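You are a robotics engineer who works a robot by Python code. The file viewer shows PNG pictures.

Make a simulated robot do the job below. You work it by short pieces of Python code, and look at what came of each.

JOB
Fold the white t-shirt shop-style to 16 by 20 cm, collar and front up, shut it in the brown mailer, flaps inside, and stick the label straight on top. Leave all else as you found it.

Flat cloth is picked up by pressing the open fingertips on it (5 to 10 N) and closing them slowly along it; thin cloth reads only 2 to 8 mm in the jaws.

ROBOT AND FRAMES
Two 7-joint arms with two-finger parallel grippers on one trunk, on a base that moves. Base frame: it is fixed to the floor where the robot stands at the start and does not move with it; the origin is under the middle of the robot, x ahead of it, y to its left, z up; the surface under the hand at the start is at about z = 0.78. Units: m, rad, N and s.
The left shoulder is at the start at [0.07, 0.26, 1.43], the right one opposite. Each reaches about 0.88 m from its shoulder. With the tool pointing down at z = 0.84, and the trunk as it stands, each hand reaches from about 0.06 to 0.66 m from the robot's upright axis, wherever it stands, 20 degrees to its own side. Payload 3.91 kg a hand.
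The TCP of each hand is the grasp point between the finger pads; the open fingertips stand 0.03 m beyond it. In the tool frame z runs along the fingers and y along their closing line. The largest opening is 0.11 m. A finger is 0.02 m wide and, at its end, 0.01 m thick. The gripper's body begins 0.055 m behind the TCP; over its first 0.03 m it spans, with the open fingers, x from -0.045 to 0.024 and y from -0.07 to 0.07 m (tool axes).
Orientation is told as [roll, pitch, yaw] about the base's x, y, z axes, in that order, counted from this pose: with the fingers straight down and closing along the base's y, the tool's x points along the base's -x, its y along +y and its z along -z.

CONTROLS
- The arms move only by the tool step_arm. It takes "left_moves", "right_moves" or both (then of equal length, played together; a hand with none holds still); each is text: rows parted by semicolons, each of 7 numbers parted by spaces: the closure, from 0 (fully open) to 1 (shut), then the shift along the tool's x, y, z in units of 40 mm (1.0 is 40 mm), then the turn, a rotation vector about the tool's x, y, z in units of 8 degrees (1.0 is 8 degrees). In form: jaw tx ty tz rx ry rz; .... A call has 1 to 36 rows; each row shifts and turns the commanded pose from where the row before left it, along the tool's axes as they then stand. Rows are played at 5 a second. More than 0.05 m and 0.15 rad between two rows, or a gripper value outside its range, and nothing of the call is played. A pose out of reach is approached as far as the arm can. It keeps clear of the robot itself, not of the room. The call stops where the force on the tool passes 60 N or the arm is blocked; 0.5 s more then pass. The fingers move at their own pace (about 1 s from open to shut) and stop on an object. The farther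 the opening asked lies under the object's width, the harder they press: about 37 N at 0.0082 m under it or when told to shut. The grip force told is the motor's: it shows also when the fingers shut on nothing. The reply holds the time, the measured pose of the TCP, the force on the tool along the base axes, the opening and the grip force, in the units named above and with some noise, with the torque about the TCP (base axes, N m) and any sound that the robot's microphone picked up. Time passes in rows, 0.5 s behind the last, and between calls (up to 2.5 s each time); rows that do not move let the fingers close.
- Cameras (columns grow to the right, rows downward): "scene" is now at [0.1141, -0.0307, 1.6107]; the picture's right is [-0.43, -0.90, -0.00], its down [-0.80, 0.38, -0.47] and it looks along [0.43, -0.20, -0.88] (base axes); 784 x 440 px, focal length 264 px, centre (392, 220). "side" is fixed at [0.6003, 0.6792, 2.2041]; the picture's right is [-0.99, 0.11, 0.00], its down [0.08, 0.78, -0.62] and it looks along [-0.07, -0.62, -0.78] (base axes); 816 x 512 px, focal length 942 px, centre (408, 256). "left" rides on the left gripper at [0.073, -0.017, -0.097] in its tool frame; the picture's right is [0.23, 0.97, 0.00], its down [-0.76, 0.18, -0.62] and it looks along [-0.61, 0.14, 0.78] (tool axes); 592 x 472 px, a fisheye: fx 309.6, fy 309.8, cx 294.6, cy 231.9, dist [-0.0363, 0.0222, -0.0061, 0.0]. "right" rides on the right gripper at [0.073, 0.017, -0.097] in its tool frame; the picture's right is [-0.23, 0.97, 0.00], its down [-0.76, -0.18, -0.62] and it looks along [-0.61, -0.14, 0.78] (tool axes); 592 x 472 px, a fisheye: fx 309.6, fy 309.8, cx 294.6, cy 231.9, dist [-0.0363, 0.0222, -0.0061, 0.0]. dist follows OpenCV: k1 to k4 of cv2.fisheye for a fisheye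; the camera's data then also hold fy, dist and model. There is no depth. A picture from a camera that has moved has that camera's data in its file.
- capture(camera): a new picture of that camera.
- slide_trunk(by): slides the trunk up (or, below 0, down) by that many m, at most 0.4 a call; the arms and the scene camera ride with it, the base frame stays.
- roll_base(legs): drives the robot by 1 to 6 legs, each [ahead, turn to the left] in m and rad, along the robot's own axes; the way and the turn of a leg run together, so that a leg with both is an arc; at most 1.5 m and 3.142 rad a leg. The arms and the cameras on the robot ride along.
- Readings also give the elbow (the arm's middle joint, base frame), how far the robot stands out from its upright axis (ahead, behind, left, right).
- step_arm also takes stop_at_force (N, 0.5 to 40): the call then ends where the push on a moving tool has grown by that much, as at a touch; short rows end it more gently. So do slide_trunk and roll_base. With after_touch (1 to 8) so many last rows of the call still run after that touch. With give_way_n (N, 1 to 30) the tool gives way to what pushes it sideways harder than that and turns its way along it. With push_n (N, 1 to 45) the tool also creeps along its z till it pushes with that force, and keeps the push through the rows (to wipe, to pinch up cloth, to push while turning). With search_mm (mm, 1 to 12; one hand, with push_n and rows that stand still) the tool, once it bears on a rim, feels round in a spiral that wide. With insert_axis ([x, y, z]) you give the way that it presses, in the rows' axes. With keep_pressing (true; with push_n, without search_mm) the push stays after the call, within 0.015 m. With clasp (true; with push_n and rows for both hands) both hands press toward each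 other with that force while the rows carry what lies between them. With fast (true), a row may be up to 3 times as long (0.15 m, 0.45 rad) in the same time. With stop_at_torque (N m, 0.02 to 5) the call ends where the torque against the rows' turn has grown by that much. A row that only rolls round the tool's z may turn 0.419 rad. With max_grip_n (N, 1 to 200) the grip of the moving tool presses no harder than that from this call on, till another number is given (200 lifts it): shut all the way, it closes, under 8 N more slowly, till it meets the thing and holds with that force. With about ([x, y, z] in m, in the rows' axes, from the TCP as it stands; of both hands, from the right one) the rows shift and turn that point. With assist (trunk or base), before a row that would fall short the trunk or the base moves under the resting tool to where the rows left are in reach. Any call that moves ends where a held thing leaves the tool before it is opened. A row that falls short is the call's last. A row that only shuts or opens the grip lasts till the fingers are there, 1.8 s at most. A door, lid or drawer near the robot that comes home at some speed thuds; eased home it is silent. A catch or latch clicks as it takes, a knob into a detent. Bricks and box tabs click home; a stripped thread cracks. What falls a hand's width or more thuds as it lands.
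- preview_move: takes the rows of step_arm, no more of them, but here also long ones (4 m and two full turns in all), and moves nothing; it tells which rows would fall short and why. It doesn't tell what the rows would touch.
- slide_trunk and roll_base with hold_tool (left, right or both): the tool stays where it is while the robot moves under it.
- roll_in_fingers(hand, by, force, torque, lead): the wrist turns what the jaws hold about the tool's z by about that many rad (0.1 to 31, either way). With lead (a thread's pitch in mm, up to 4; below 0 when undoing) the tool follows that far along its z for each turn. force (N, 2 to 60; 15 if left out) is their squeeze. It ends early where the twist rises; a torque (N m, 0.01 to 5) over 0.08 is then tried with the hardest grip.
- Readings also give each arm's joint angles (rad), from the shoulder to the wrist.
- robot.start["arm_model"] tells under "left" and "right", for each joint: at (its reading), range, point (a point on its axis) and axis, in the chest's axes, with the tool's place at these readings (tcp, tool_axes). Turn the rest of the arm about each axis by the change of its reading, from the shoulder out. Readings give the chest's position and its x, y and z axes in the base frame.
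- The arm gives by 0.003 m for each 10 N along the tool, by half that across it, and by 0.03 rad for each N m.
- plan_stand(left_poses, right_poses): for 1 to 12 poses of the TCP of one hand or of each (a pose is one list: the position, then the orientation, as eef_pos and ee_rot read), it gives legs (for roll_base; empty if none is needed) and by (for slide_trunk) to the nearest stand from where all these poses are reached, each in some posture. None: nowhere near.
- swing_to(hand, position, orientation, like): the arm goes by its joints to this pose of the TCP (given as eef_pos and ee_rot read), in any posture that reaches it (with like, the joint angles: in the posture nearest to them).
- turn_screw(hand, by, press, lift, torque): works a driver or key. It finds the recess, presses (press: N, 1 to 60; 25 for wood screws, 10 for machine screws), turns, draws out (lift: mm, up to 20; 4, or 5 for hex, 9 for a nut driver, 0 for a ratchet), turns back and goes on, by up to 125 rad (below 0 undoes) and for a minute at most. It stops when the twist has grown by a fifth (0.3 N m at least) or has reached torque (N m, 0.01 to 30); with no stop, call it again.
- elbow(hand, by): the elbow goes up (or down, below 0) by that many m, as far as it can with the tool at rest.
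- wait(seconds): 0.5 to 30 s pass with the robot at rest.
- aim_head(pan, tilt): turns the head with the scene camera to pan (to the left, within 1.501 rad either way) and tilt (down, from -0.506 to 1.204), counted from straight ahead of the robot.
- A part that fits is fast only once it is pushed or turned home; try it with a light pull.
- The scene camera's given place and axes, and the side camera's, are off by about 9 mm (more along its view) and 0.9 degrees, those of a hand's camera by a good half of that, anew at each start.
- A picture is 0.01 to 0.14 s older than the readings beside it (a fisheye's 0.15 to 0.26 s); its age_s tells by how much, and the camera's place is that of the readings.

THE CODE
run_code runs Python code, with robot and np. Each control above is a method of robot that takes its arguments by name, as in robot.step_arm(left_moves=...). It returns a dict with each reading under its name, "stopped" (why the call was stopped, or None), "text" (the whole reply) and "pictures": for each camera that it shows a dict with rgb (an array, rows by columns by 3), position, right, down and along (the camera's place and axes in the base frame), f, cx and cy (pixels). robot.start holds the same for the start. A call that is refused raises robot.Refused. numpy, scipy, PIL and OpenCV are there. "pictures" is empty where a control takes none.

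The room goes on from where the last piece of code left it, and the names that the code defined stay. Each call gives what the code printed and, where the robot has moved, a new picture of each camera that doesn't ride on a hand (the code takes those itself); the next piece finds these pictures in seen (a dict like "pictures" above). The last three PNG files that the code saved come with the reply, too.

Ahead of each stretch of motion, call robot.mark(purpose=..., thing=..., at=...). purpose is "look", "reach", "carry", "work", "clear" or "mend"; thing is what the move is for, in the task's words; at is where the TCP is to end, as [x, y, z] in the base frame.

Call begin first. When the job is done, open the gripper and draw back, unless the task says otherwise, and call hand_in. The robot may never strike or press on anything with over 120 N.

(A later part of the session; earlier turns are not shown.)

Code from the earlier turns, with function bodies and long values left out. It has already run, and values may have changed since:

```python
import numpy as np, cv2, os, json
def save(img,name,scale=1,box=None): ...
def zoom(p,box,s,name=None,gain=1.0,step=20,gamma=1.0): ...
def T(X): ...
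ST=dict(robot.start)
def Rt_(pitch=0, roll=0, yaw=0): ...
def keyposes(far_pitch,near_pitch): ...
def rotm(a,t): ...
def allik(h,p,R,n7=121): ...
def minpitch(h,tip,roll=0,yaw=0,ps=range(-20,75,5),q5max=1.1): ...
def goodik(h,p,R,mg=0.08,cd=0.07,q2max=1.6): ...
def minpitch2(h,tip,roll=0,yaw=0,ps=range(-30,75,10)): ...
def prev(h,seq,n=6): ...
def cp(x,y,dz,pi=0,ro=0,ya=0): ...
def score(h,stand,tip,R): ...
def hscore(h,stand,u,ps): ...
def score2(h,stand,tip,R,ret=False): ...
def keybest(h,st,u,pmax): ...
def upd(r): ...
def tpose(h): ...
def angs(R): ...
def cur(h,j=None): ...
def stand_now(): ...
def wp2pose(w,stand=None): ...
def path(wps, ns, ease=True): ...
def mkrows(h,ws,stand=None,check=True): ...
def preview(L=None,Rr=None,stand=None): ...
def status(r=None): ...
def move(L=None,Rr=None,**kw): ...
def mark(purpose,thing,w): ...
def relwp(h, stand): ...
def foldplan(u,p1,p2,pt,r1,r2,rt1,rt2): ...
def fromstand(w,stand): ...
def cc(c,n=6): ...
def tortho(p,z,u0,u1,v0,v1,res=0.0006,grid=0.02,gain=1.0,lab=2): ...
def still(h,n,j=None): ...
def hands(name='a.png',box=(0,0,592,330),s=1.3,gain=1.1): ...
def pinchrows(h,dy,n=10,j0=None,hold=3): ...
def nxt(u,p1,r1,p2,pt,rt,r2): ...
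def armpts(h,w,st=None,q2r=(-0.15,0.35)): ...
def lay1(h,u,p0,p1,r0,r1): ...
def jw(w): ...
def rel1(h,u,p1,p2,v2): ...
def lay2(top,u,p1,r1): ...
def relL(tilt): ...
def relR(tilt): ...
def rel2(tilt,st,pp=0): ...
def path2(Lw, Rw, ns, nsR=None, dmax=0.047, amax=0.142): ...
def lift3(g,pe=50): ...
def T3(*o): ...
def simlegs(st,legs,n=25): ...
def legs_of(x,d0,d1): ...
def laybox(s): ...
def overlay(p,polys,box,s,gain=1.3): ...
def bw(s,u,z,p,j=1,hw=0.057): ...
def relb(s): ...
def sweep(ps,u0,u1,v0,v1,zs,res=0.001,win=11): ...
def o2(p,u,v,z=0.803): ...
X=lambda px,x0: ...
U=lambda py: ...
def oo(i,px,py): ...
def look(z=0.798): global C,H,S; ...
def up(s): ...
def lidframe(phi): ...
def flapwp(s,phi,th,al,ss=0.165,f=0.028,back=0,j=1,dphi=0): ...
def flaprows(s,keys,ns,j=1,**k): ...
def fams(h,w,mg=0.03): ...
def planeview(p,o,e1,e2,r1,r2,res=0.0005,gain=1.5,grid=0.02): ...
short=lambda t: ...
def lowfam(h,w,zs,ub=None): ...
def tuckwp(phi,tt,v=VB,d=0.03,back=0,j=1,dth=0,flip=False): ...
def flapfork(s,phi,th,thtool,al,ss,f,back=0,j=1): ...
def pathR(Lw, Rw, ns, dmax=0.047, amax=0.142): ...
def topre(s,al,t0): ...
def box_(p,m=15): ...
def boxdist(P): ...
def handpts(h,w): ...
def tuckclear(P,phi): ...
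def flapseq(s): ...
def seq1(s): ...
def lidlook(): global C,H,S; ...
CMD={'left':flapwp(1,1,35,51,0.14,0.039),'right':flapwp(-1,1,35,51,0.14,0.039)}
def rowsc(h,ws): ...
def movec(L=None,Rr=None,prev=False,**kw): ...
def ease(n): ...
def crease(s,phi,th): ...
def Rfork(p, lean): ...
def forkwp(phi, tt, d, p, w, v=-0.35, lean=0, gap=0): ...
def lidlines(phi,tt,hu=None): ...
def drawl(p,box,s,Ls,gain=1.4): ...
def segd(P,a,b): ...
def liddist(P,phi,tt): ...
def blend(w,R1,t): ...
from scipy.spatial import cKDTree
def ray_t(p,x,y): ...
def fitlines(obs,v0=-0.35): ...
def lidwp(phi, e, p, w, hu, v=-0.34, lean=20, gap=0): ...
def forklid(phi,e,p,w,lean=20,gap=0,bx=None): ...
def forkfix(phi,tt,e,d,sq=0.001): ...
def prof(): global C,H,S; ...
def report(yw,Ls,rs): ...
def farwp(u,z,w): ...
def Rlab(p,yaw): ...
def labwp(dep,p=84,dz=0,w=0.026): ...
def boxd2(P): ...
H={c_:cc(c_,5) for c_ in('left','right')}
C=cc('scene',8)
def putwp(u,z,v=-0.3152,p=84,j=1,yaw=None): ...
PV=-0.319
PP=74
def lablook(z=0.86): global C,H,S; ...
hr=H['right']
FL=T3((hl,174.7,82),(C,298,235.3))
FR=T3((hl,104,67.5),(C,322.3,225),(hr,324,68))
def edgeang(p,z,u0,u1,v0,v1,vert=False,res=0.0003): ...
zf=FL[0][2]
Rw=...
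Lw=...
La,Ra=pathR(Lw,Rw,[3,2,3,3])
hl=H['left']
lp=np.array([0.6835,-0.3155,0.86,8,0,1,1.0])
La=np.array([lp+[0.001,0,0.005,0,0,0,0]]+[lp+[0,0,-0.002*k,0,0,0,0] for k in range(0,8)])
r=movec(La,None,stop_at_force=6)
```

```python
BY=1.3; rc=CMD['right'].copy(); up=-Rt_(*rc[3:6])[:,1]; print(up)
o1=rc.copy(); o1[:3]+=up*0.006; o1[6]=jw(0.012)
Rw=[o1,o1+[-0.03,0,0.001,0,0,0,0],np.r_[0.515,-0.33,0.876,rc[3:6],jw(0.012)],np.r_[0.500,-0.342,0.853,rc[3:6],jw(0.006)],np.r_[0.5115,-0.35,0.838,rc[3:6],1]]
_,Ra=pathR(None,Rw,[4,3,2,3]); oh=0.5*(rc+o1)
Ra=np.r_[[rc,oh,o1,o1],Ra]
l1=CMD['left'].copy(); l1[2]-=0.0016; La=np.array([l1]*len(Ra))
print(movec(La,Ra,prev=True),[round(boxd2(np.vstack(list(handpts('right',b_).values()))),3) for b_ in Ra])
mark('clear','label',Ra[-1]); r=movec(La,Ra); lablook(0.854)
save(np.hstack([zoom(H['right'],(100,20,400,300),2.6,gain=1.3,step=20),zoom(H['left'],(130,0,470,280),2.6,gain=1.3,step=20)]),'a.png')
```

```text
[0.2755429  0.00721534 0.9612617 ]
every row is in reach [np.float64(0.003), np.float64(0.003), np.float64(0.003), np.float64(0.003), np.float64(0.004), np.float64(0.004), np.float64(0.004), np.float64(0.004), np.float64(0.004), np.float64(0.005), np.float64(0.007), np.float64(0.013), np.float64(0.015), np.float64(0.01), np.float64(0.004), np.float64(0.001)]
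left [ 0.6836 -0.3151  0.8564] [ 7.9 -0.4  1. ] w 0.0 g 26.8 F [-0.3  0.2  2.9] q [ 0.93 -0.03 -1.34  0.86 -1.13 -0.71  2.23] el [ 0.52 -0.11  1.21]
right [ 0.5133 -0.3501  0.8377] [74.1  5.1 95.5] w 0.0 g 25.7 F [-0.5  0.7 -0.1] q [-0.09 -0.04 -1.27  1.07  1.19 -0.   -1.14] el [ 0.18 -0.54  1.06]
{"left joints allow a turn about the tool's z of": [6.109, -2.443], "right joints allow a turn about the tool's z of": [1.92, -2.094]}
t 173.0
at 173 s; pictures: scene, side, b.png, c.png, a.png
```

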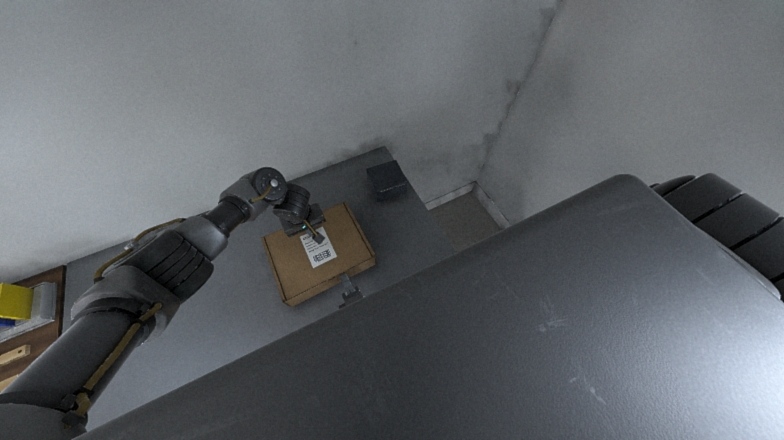

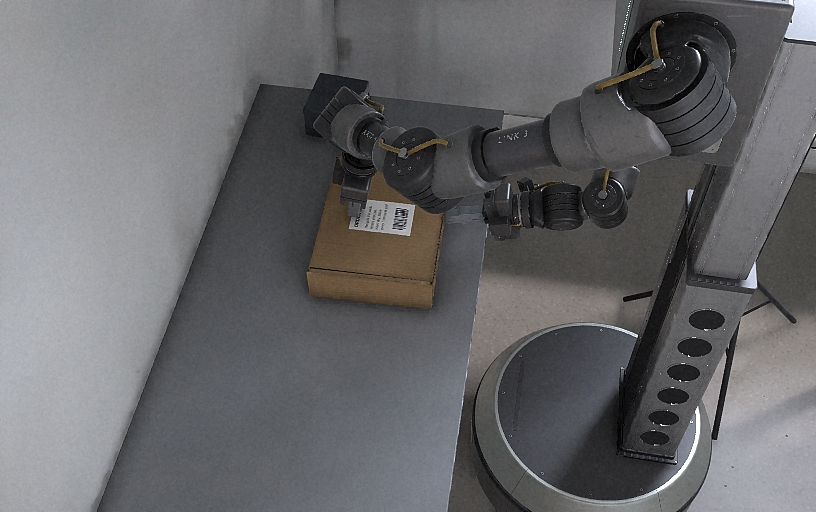

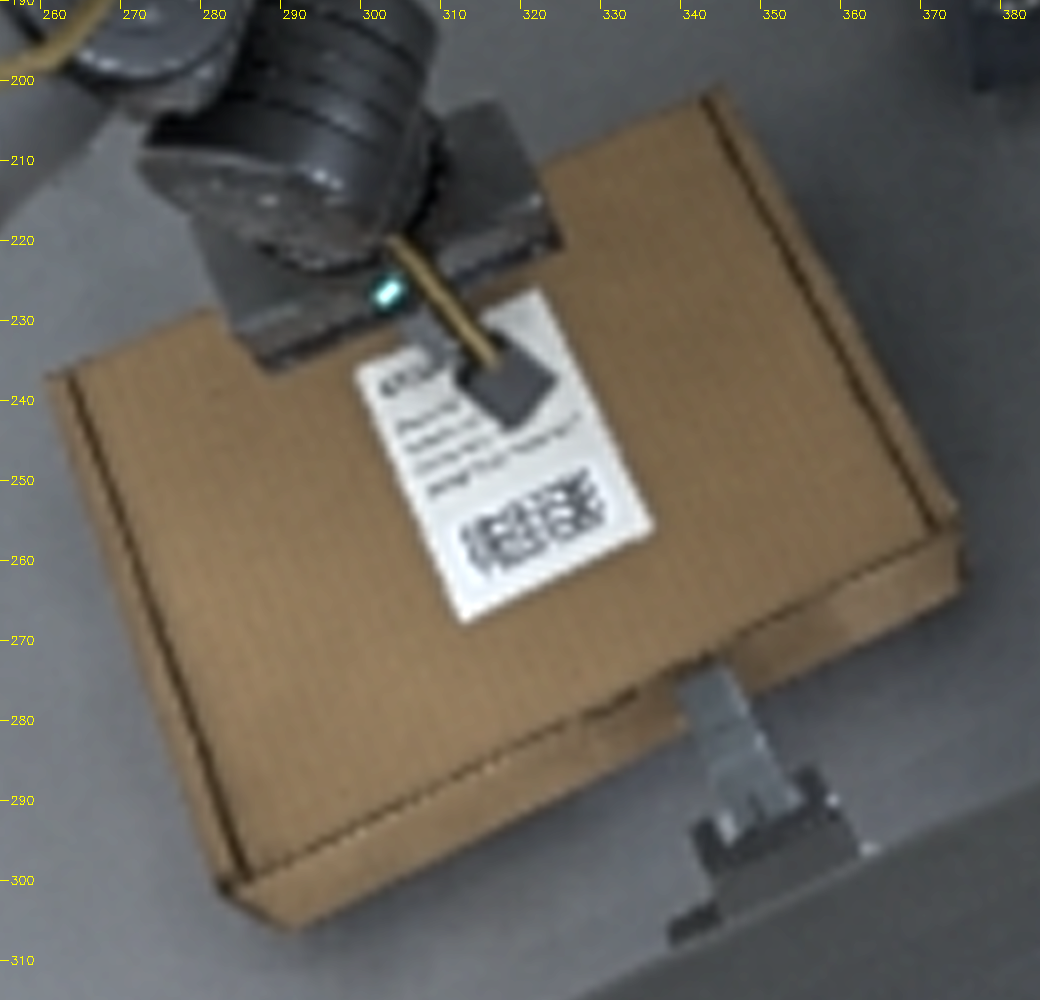

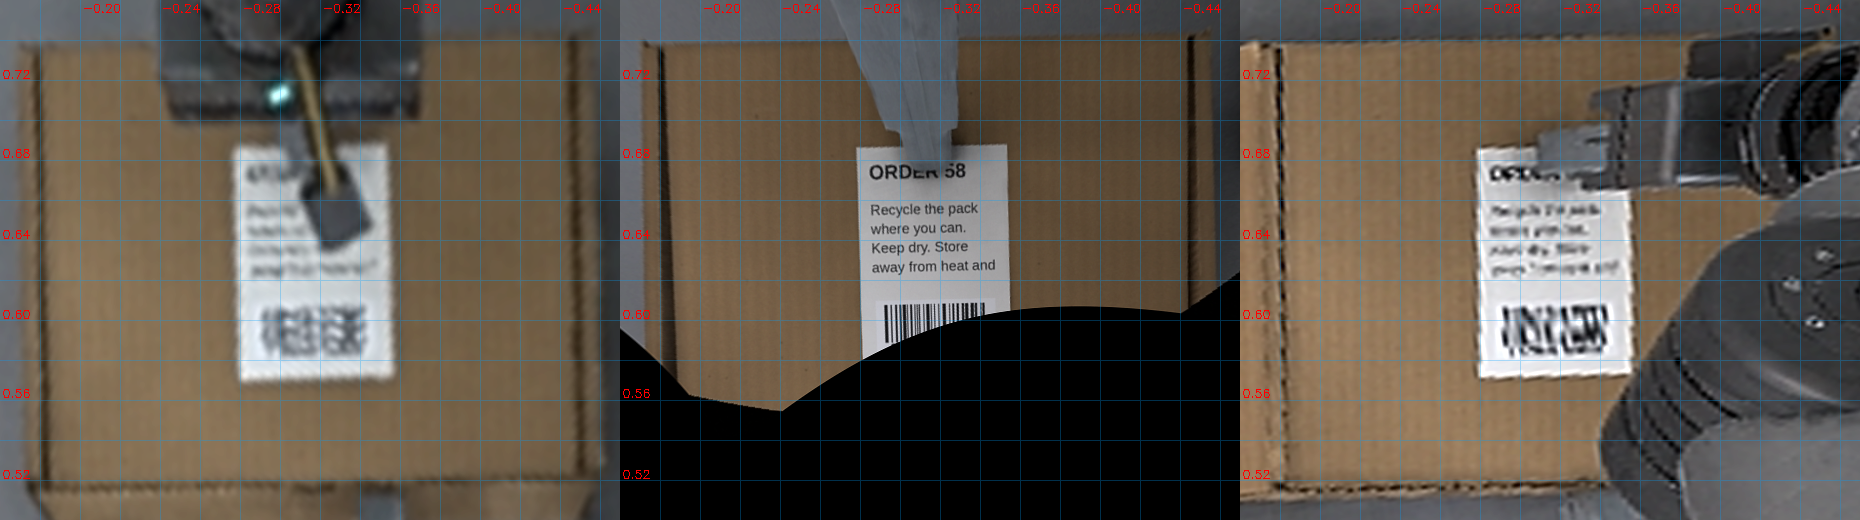

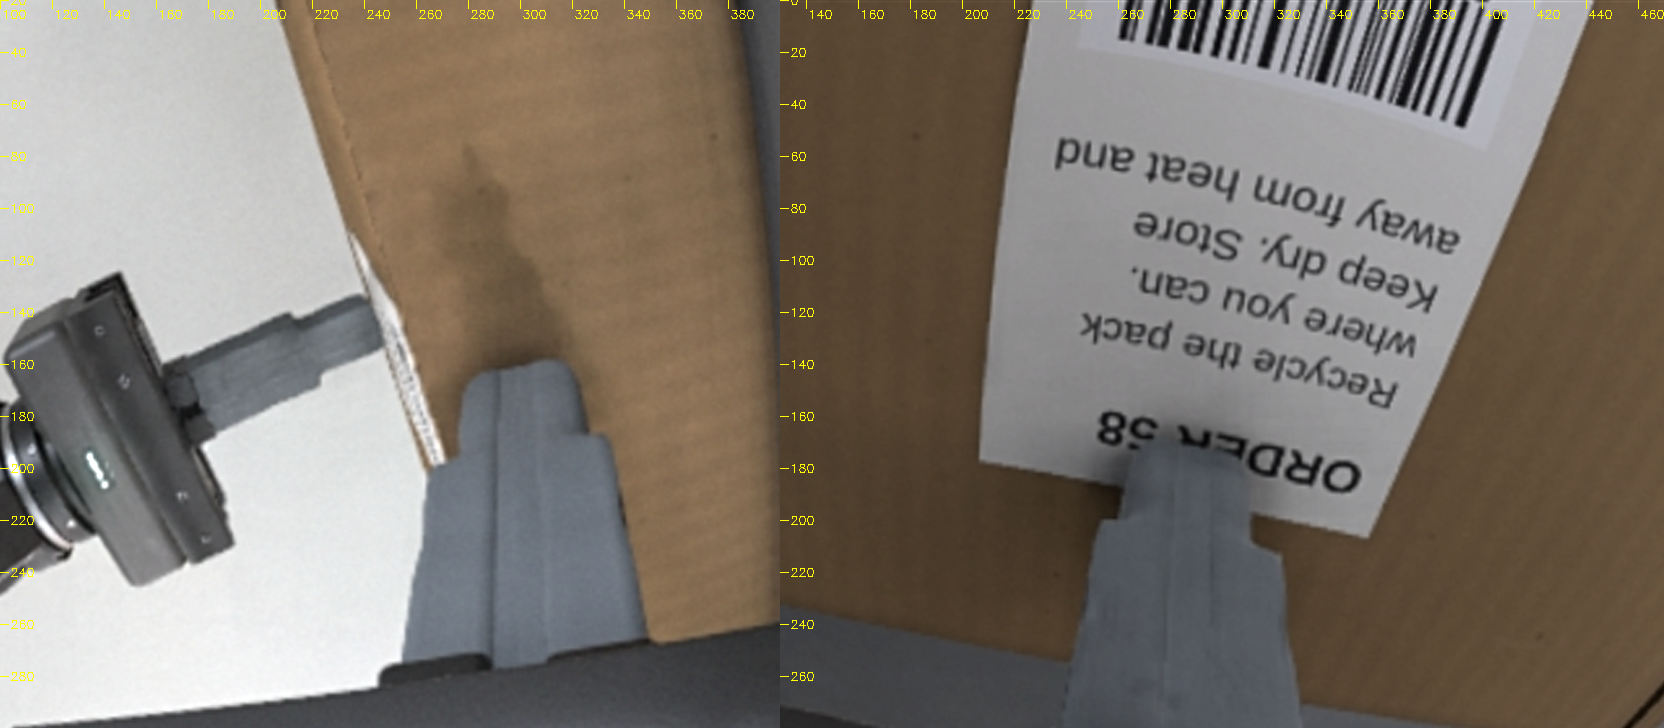

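```python
l1=CMD['left'].copy(); ax=np.array([np.cos(np.radians(1.2)),np.sin(np.radians(1.2)),0.008])
La=np.array([np.r_[l1[:3]-ax*d_,l1[3:]] for d_ in(0,0.007,0.015,0.023,0.03)])
mark('work','label',La[-1]); r=movec(La,None,push_n=6); print(r['text'][-300:]); lablook(0.854)
```

```text
left [ 0.6568 -0.3164  0.8559] [ 8.4 -0.1  1. ] w 0.0 g 26.9 F [5.1 0.5 9.9] q [ 0.88  0.   -1.33  1.   -1.18 -0.78  2.33] el [ 0.51 -0.1   1.2 ]
right [ 0.5126 -0.3497  0.8371] [74.   5.1 95.4] w 0.0 g 26.0 F [-2.9  0.2 -1.2] q [-0.09 -0.04 -1.27  1.07  1.19 -0.   -1.14] el [ 0.18 -0.54  1.06]
{"left joints allow a turn about the tool's z of": [6.109, -2.443]}
t 174.5
, -2.443]
trunk travel left (down, up): [-0.941, -0.001]
robot x, y, heading: [0.0503, -0.3494, -0.286]
stands out: [0.58, 0.28, 0.32, 0.32]
chest position: [0.048, -0.3505, 1.4309]
chest axes: [[0.9591, -0.2832, 0.0004], [0.2832, 0.9591, 0.0], [-0.0004, 0.0001, 1.0]]
head pan, tilt: [-0.443, 1.077]
at 174 s; pictures: scene, side, a.png, b.png, c.png
```

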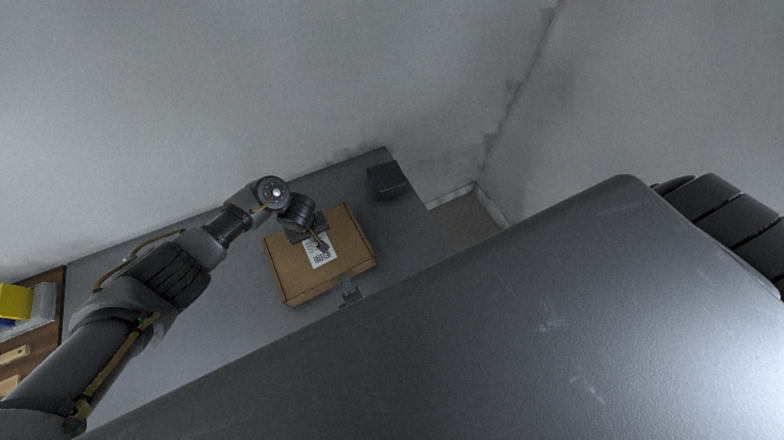

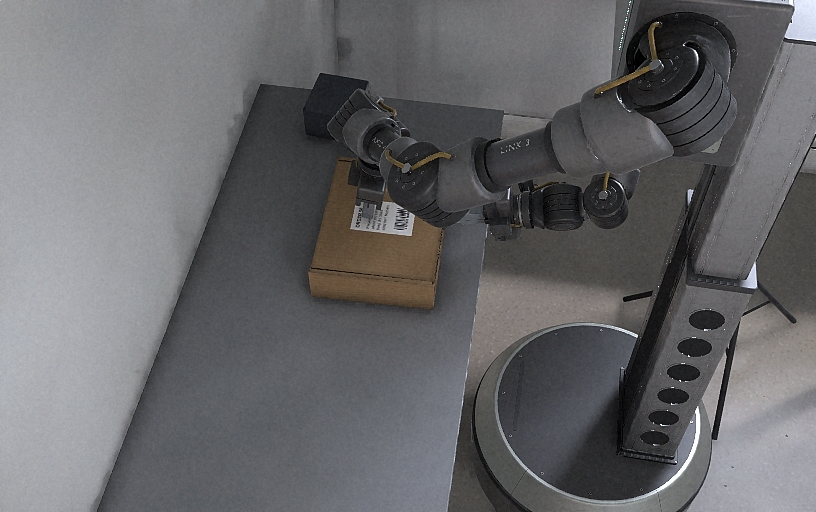

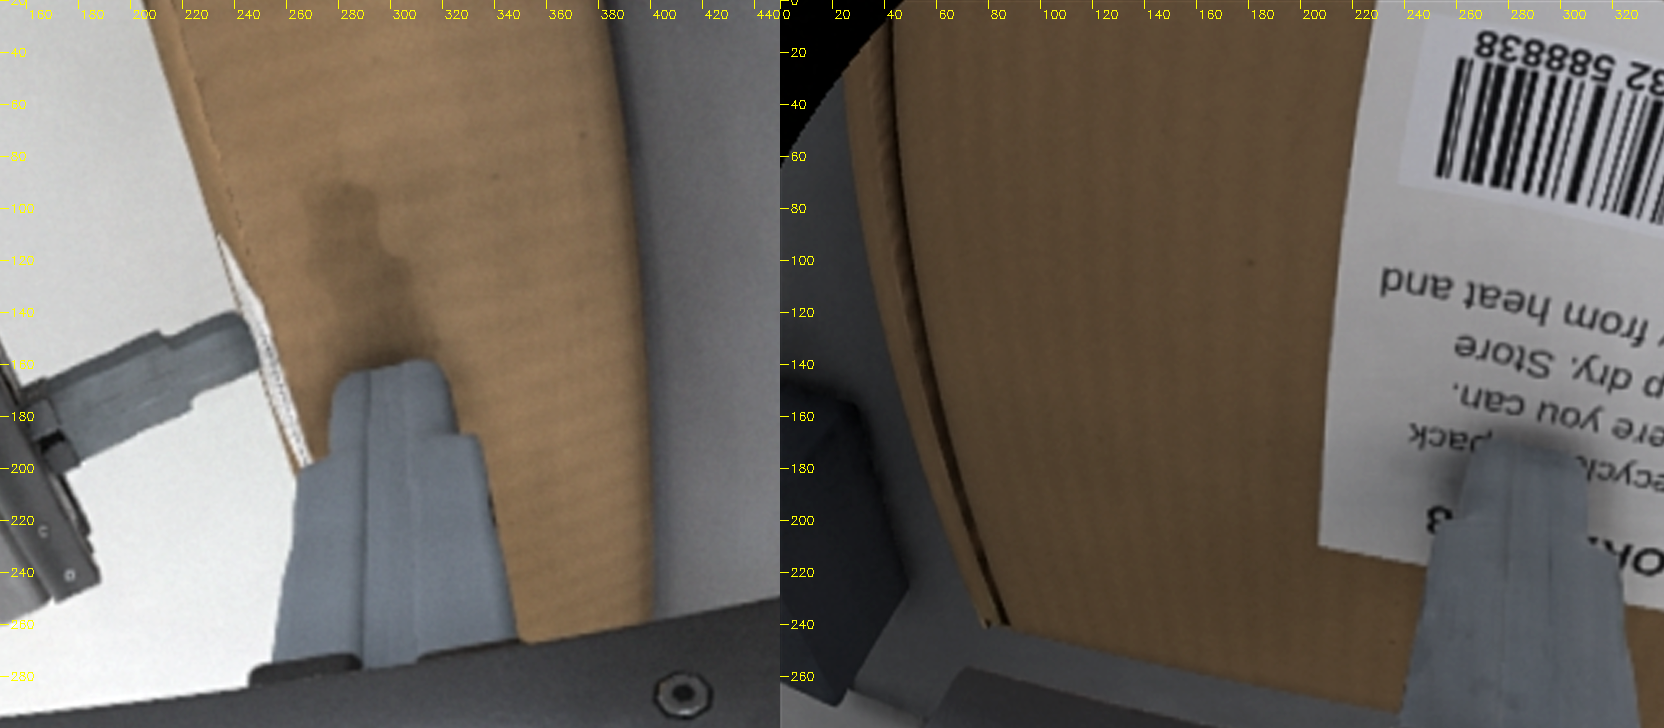

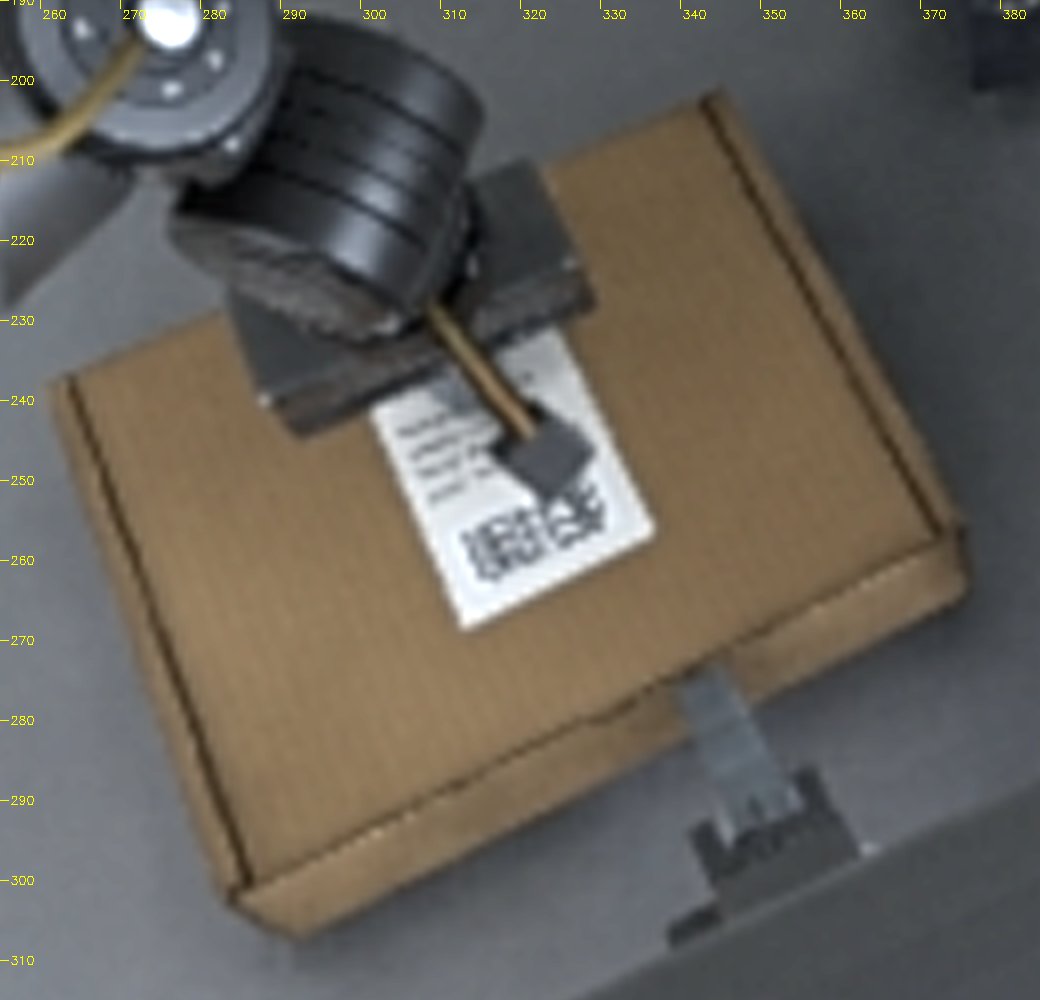

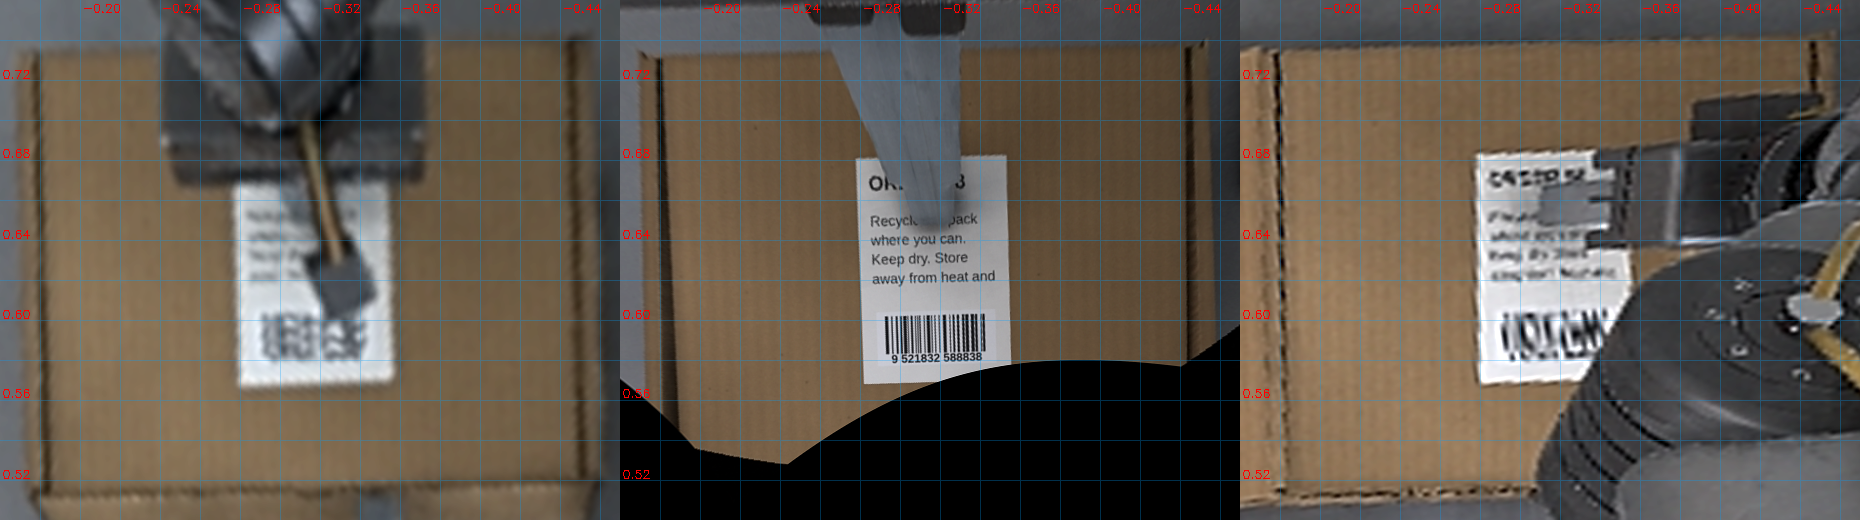

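```python
l1=CMD['left'].copy(); ax=np.array([np.cos(np.radians(1.4)),np.sin(np.radians(1.4)),0.006])
La=np.array([np.r_[l1[:3]-ax*d_+[0,0,0.0004],l1[3:]] for d_ in np.linspace(0,0.081,11)[1:]])
mark('work','label',La[-1]); r=movec(La,None)
S=cc('side',6); C=cc('scene',8); H={c_:cc(c_,4) for c_ in('left','right')}
save(np.hstack([tortho(p_,0.854,0.50,0.76,-0.47,-0.16,res=0.0005,gain=1.4) for p_ in(C,H['left'],S)]),'c.png'); save(zoom(H['right'],(100,20,400,300),2.6,gain=1.3,step=20),'a.png')
```

```text
left [ 0.5741 -0.3187  0.8537] [ 8.2 -0.1  0.9] w 0.0 g 26.9 F [3.1 0.8 5.7] q [ 0.76  0.05 -1.31  1.29 -1.36 -0.95  2.6 ] el [ 0.48 -0.08  1.16]
right [ 0.5129 -0.3498  0.8374] [74.1  5.1 95.5] w 0.0 g 25.9 F [-3.4  0.1 -0.4] q [-0.09 -0.04 -1.27  1.07  1.19 -0.   -1.14] el [ 0.18 -0.54  1.06]
{"left joints allow a turn about the tool's z of": [6.283, -2.967]}
t 176.9
at 177 s; pictures: scene, side, c.png, a.png
```

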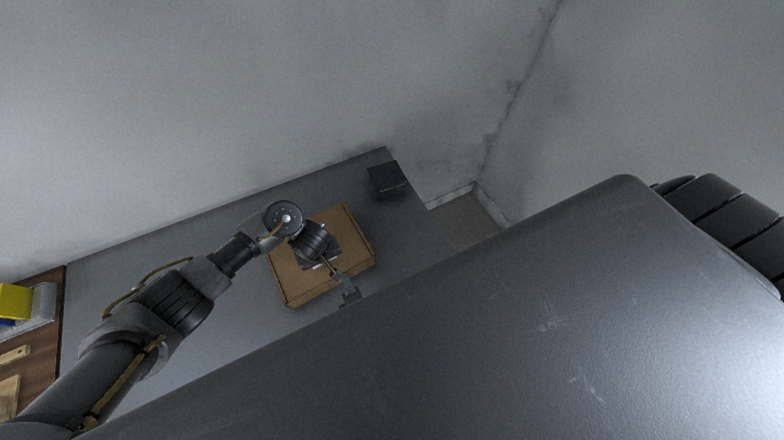

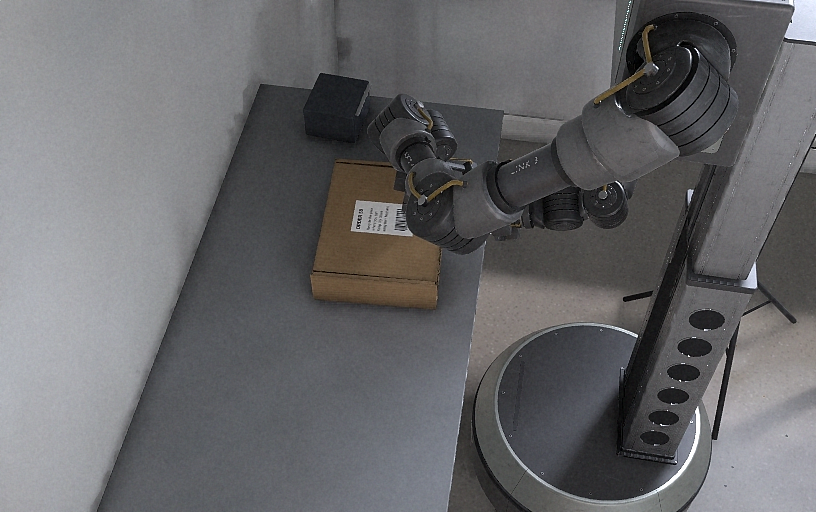

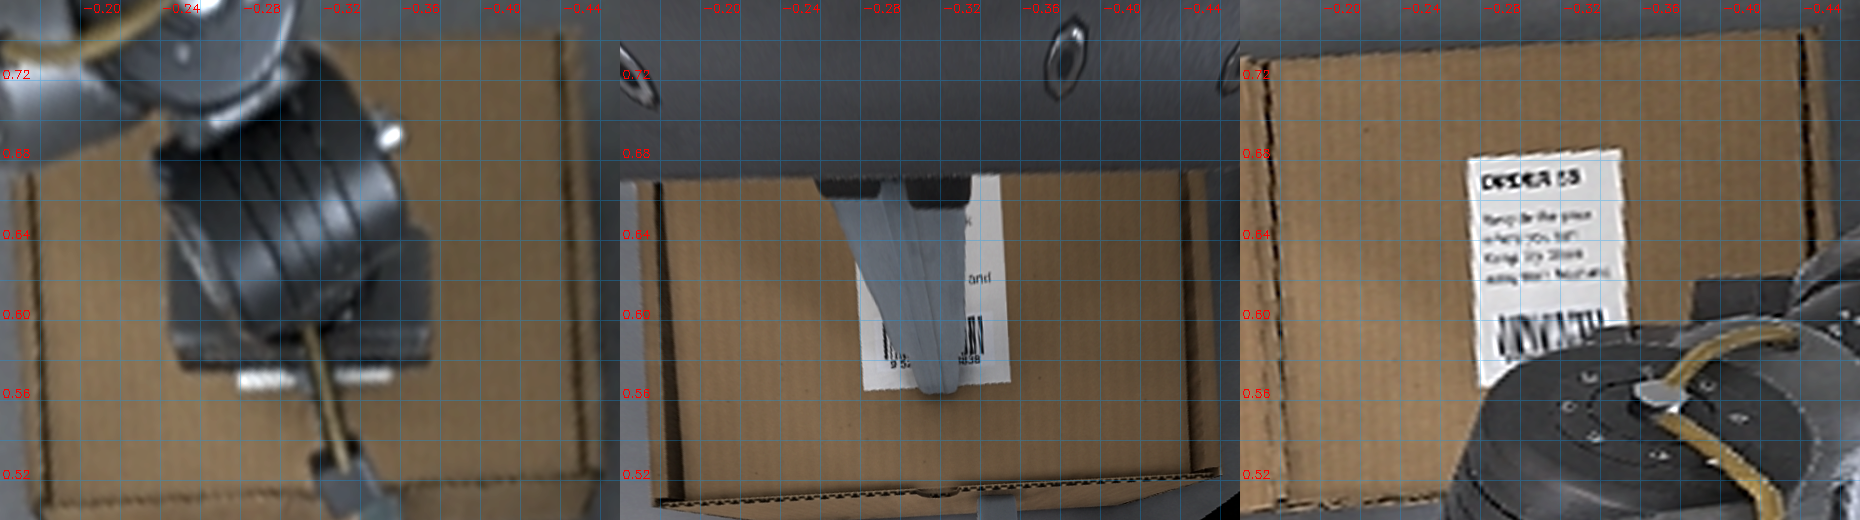

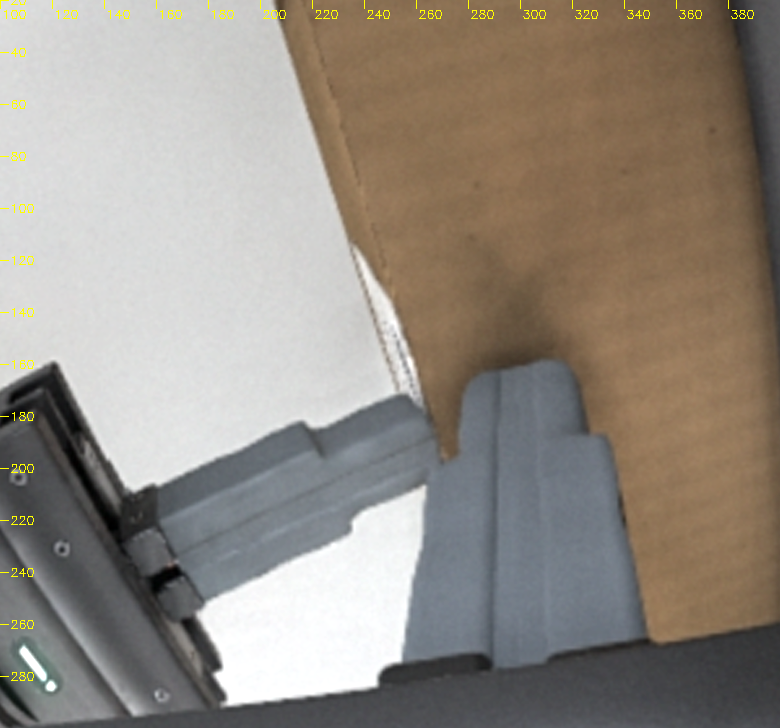

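```python
lm=cur('left'); lm[0]-=0.001; lm[2]-=0.0017; CMD['left']=lm
JE=jw(0.044); o_=[8,0,3.0]
A_=np.array([0.689,-0.3122,0.854]); B_=np.array([0.574,-0.3188,0.8515])
rows=[np.r_[0.578,-0.3185,0.862,8,0,1.3,jw(0.01)],np.r_[0.61,-0.3165,0.872,8,0,2,jw(0.03)],np.r_[0.655,-0.314,0.873,8,0,2.7,JE],np.r_[0.684,-0.3125,0.866,o_,JE],np.r_[0.689,-0.3122,0.858,o_,JE],np.r_[A_,o_,JE],np.r_[A_,o_,JE]]
rows+=[np.r_[A_+(B_-A_)*k,o_,JE] for k in np.linspace(0,1,14)[1:]]
La=np.array(rows); print(movec(La,None,prev=True))
mark('work','label',La[-1]); r=movec(La[:7],None); r=movec(La[7:],None)
S=cc('side',6); C=cc('scene',8); H={c_:cc(c_,4) for c_ in('left','right')}
save(np.hstack([tortho(p_,0.853,0.50,0.76,-0.47,-0.16,res=0.0005,gain=1.4) for p_ in(C,H['left'],S)]),'c.png'); save(np.hstack([zoom(H['right'],(100,20,400,300),2.6,gain=1.3,step=20),zoom(H['left'],(130,0,470,280),2.6,gain=1.3,step=20)]),'a.png'); print(T(ST['left_torque']))
```

```text
every row is in reach
left [ 0.6897 -0.3123  0.8566] [7.8 0.1 3.4] w 0.0439 g 0.3 F [0.3 0.2 5.2] q [ 0.92 -0.04 -1.3   0.81 -1.12 -0.72  2.22] el [ 0.52 -0.12  1.21]
right [ 0.5132 -0.3495  0.8376] [74.1  5.1 95.5] w 0.0 g 26.0 F [-0.7  0.4 -0.3] q [-0.09 -0.04 -1.27  1.06  1.19 -0.   -1.14] el [ 0.18 -0.54  1.06]
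{"left joints allow a turn about the tool's z of": [6.109, -2.443]}
t 178.3
left [ 0.575  -0.3183  0.8544] [8.1 0.3 3.2] w 0.0439 g 0.1 F [3.9 0.2 8.5] q [ 0.76  0.05 -1.3   1.28 -1.38 -0.95  2.64] el [ 0.48 -0.08  1.16]
right [ 0.5125 -0.3499  0.8377] [74.2  5.2 95.5] w 0.0 g 26.1 F [-4.7 -0.5  1. ] q [-0.09 -0.04 -1.27  1.07  1.19 -0.   -1.14] el [ 0.18 -0.54  1.06]
{"left joints allow a turn about the tool's z of": [6.283, -2.967]}
t 181.3
[ 0.22301154 -0.09415865 -0.1       ]
at 181 s; pictures: scene, side, c.png, a.png
```

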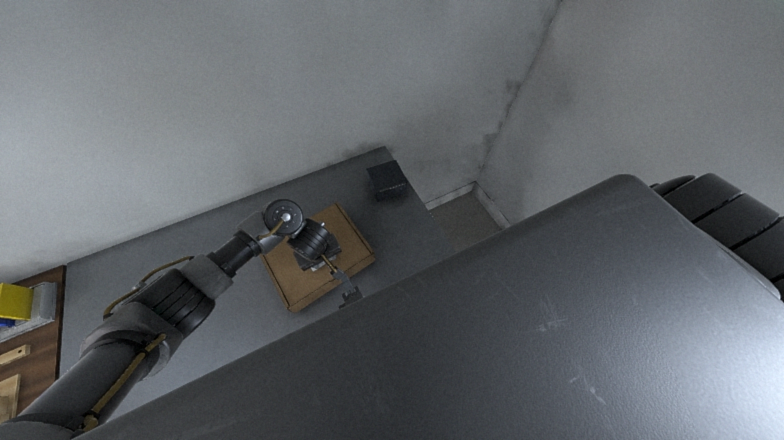

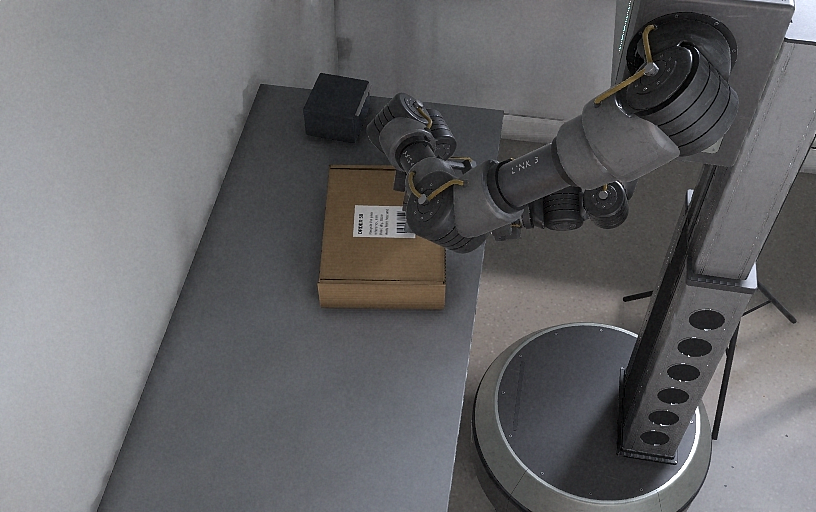

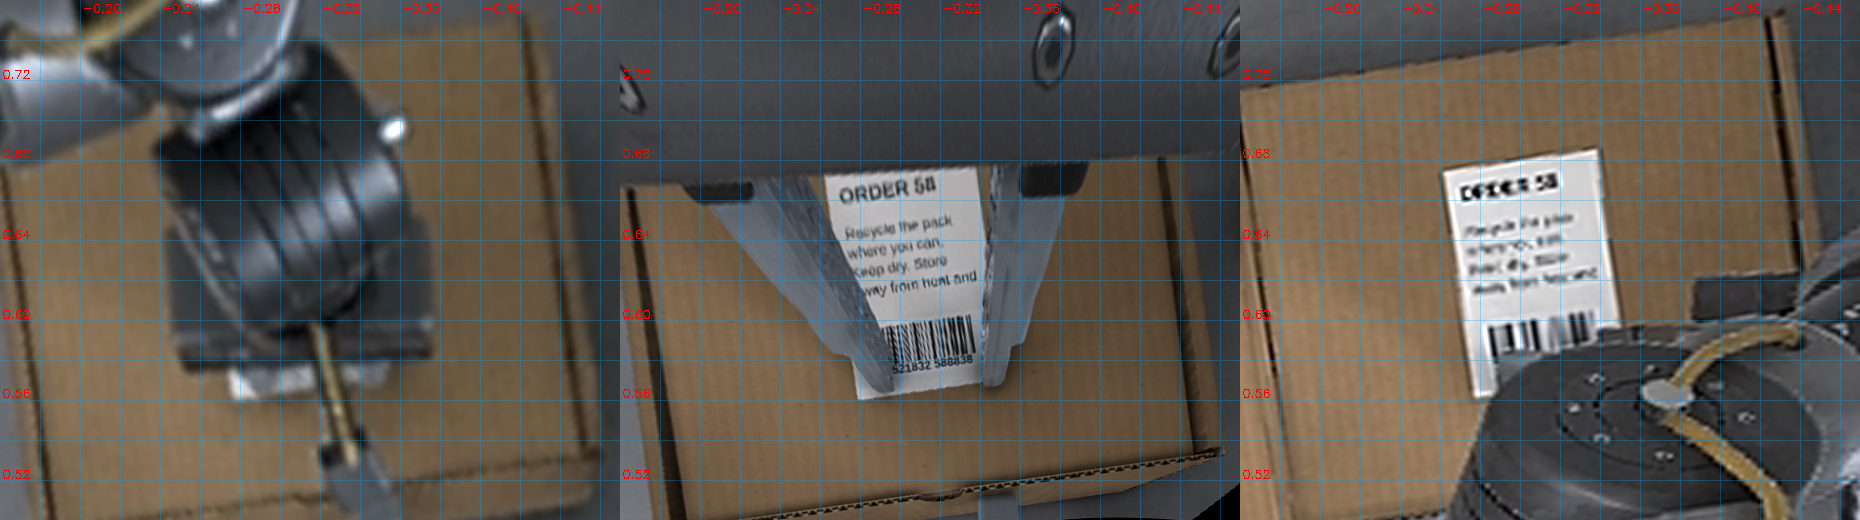

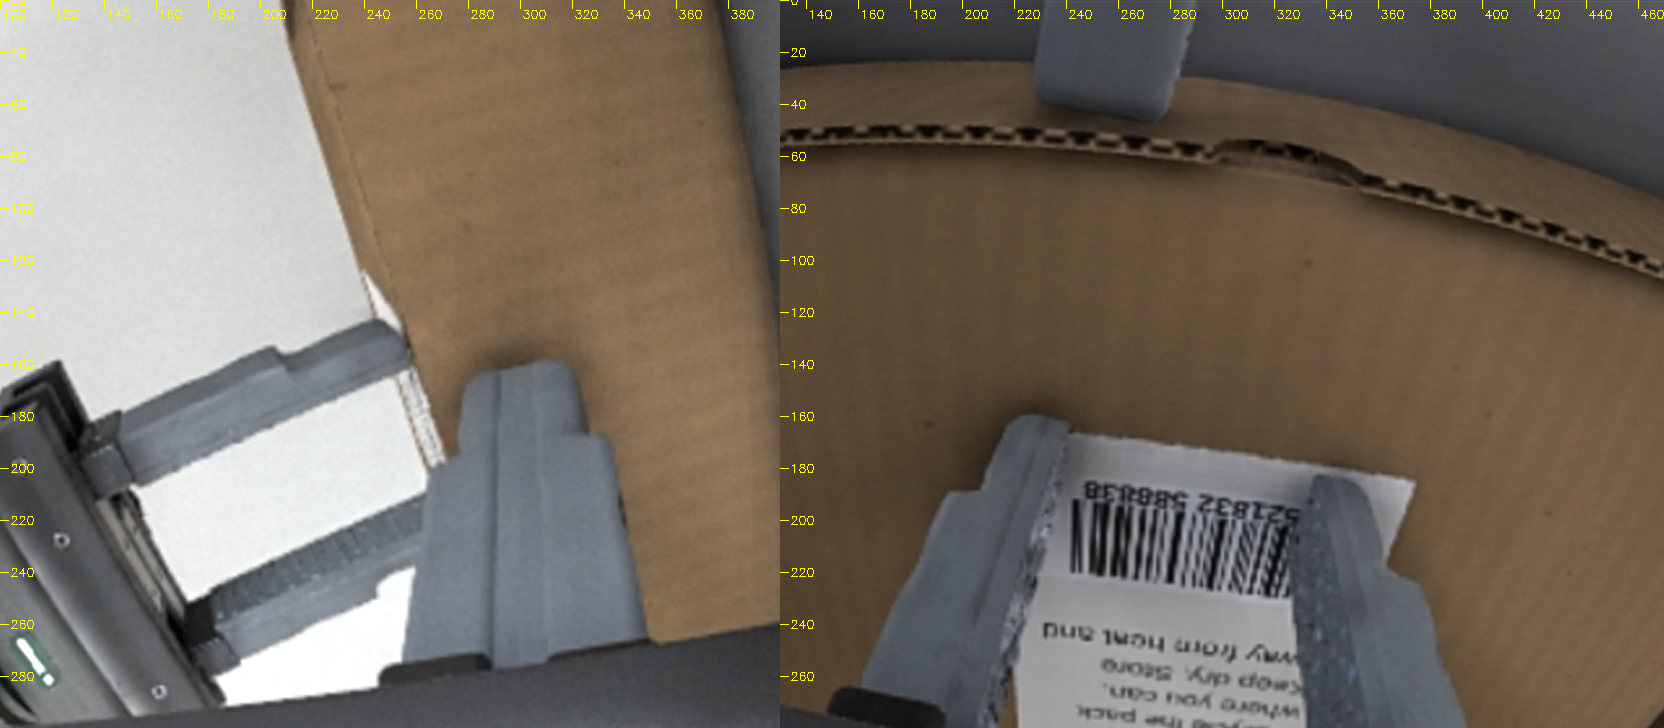

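```python
o_=[8,0,8.0]; A_=np.array([0.6893,-0.3245,0.854]); B_=np.array([0.576,-0.341,0.8516])
rows=[np.r_[0.579,-0.3185,0.862,8,0,3.5,jw(0.04)],np.r_[0.61,-0.321,0.872,8,0,5,jw(0.022)],np.r_[0.655,-0.324,0.873,8,0,7,jw(0.004)],np.r_[0.684,-0.3245,0.866,o_,1],np.r_[0.6893,-0.3245,0.858,o_,1],np.r_[A_,o_,1],np.r_[A_,o_,1]]
rows+=[np.r_[A_+(B_-A_)*k,o_,1] for k in np.linspace(0,1,14)[1:]]
La=np.array(rows); print(movec(La,None,prev=True))
mark('work','label',La[-1]); r=movec(La,None)
S=cc('side',6); C=cc('scene',8); H={c_:cc(c_,4) for c_ in('left','right')}
save(np.hstack([tortho(p_,0.853,0.48,0.77,-0.48,-0.13,res=0.0006,gain=1.4) for p_ in(C,H['left'],S)]),'c.png'); save(np.hstack([zoom(H['right'],(100,20,400,300),2.6,gain=1.3,step=20),zoom(H['left'],(130,0,470,280),2.6,gain=1.3,step=20)]),'a.png'); print(T(ST['left_torque']))
```

```text
every row is in reach
left [ 0.5792 -0.3415  0.8542] [ 8.4 -0.1  8.2] w 0.0 g 28.6 F [5.7 0.1 9.6] q [ 0.74 -0.01 -1.26  1.21 -1.34 -0.99  2.66] el [ 0.48 -0.1   1.16]
right [ 0.5119 -0.3498  0.8373] [74.1  5.1 95.5] w 0.0 g 26.1 F [-5.4  0.2  0.1] q [-0.09 -0.04 -1.27  1.07  1.19 -0.   -1.14] el [ 0.18 -0.54  1.06]
{"left joints allow a turn about the tool's z of": [6.283, -2.443]}
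t 185.9
[ 0.04347027 -0.19547464 -0.01      ]
at 186 s; pictures: scene, side, c.png, a.png
```

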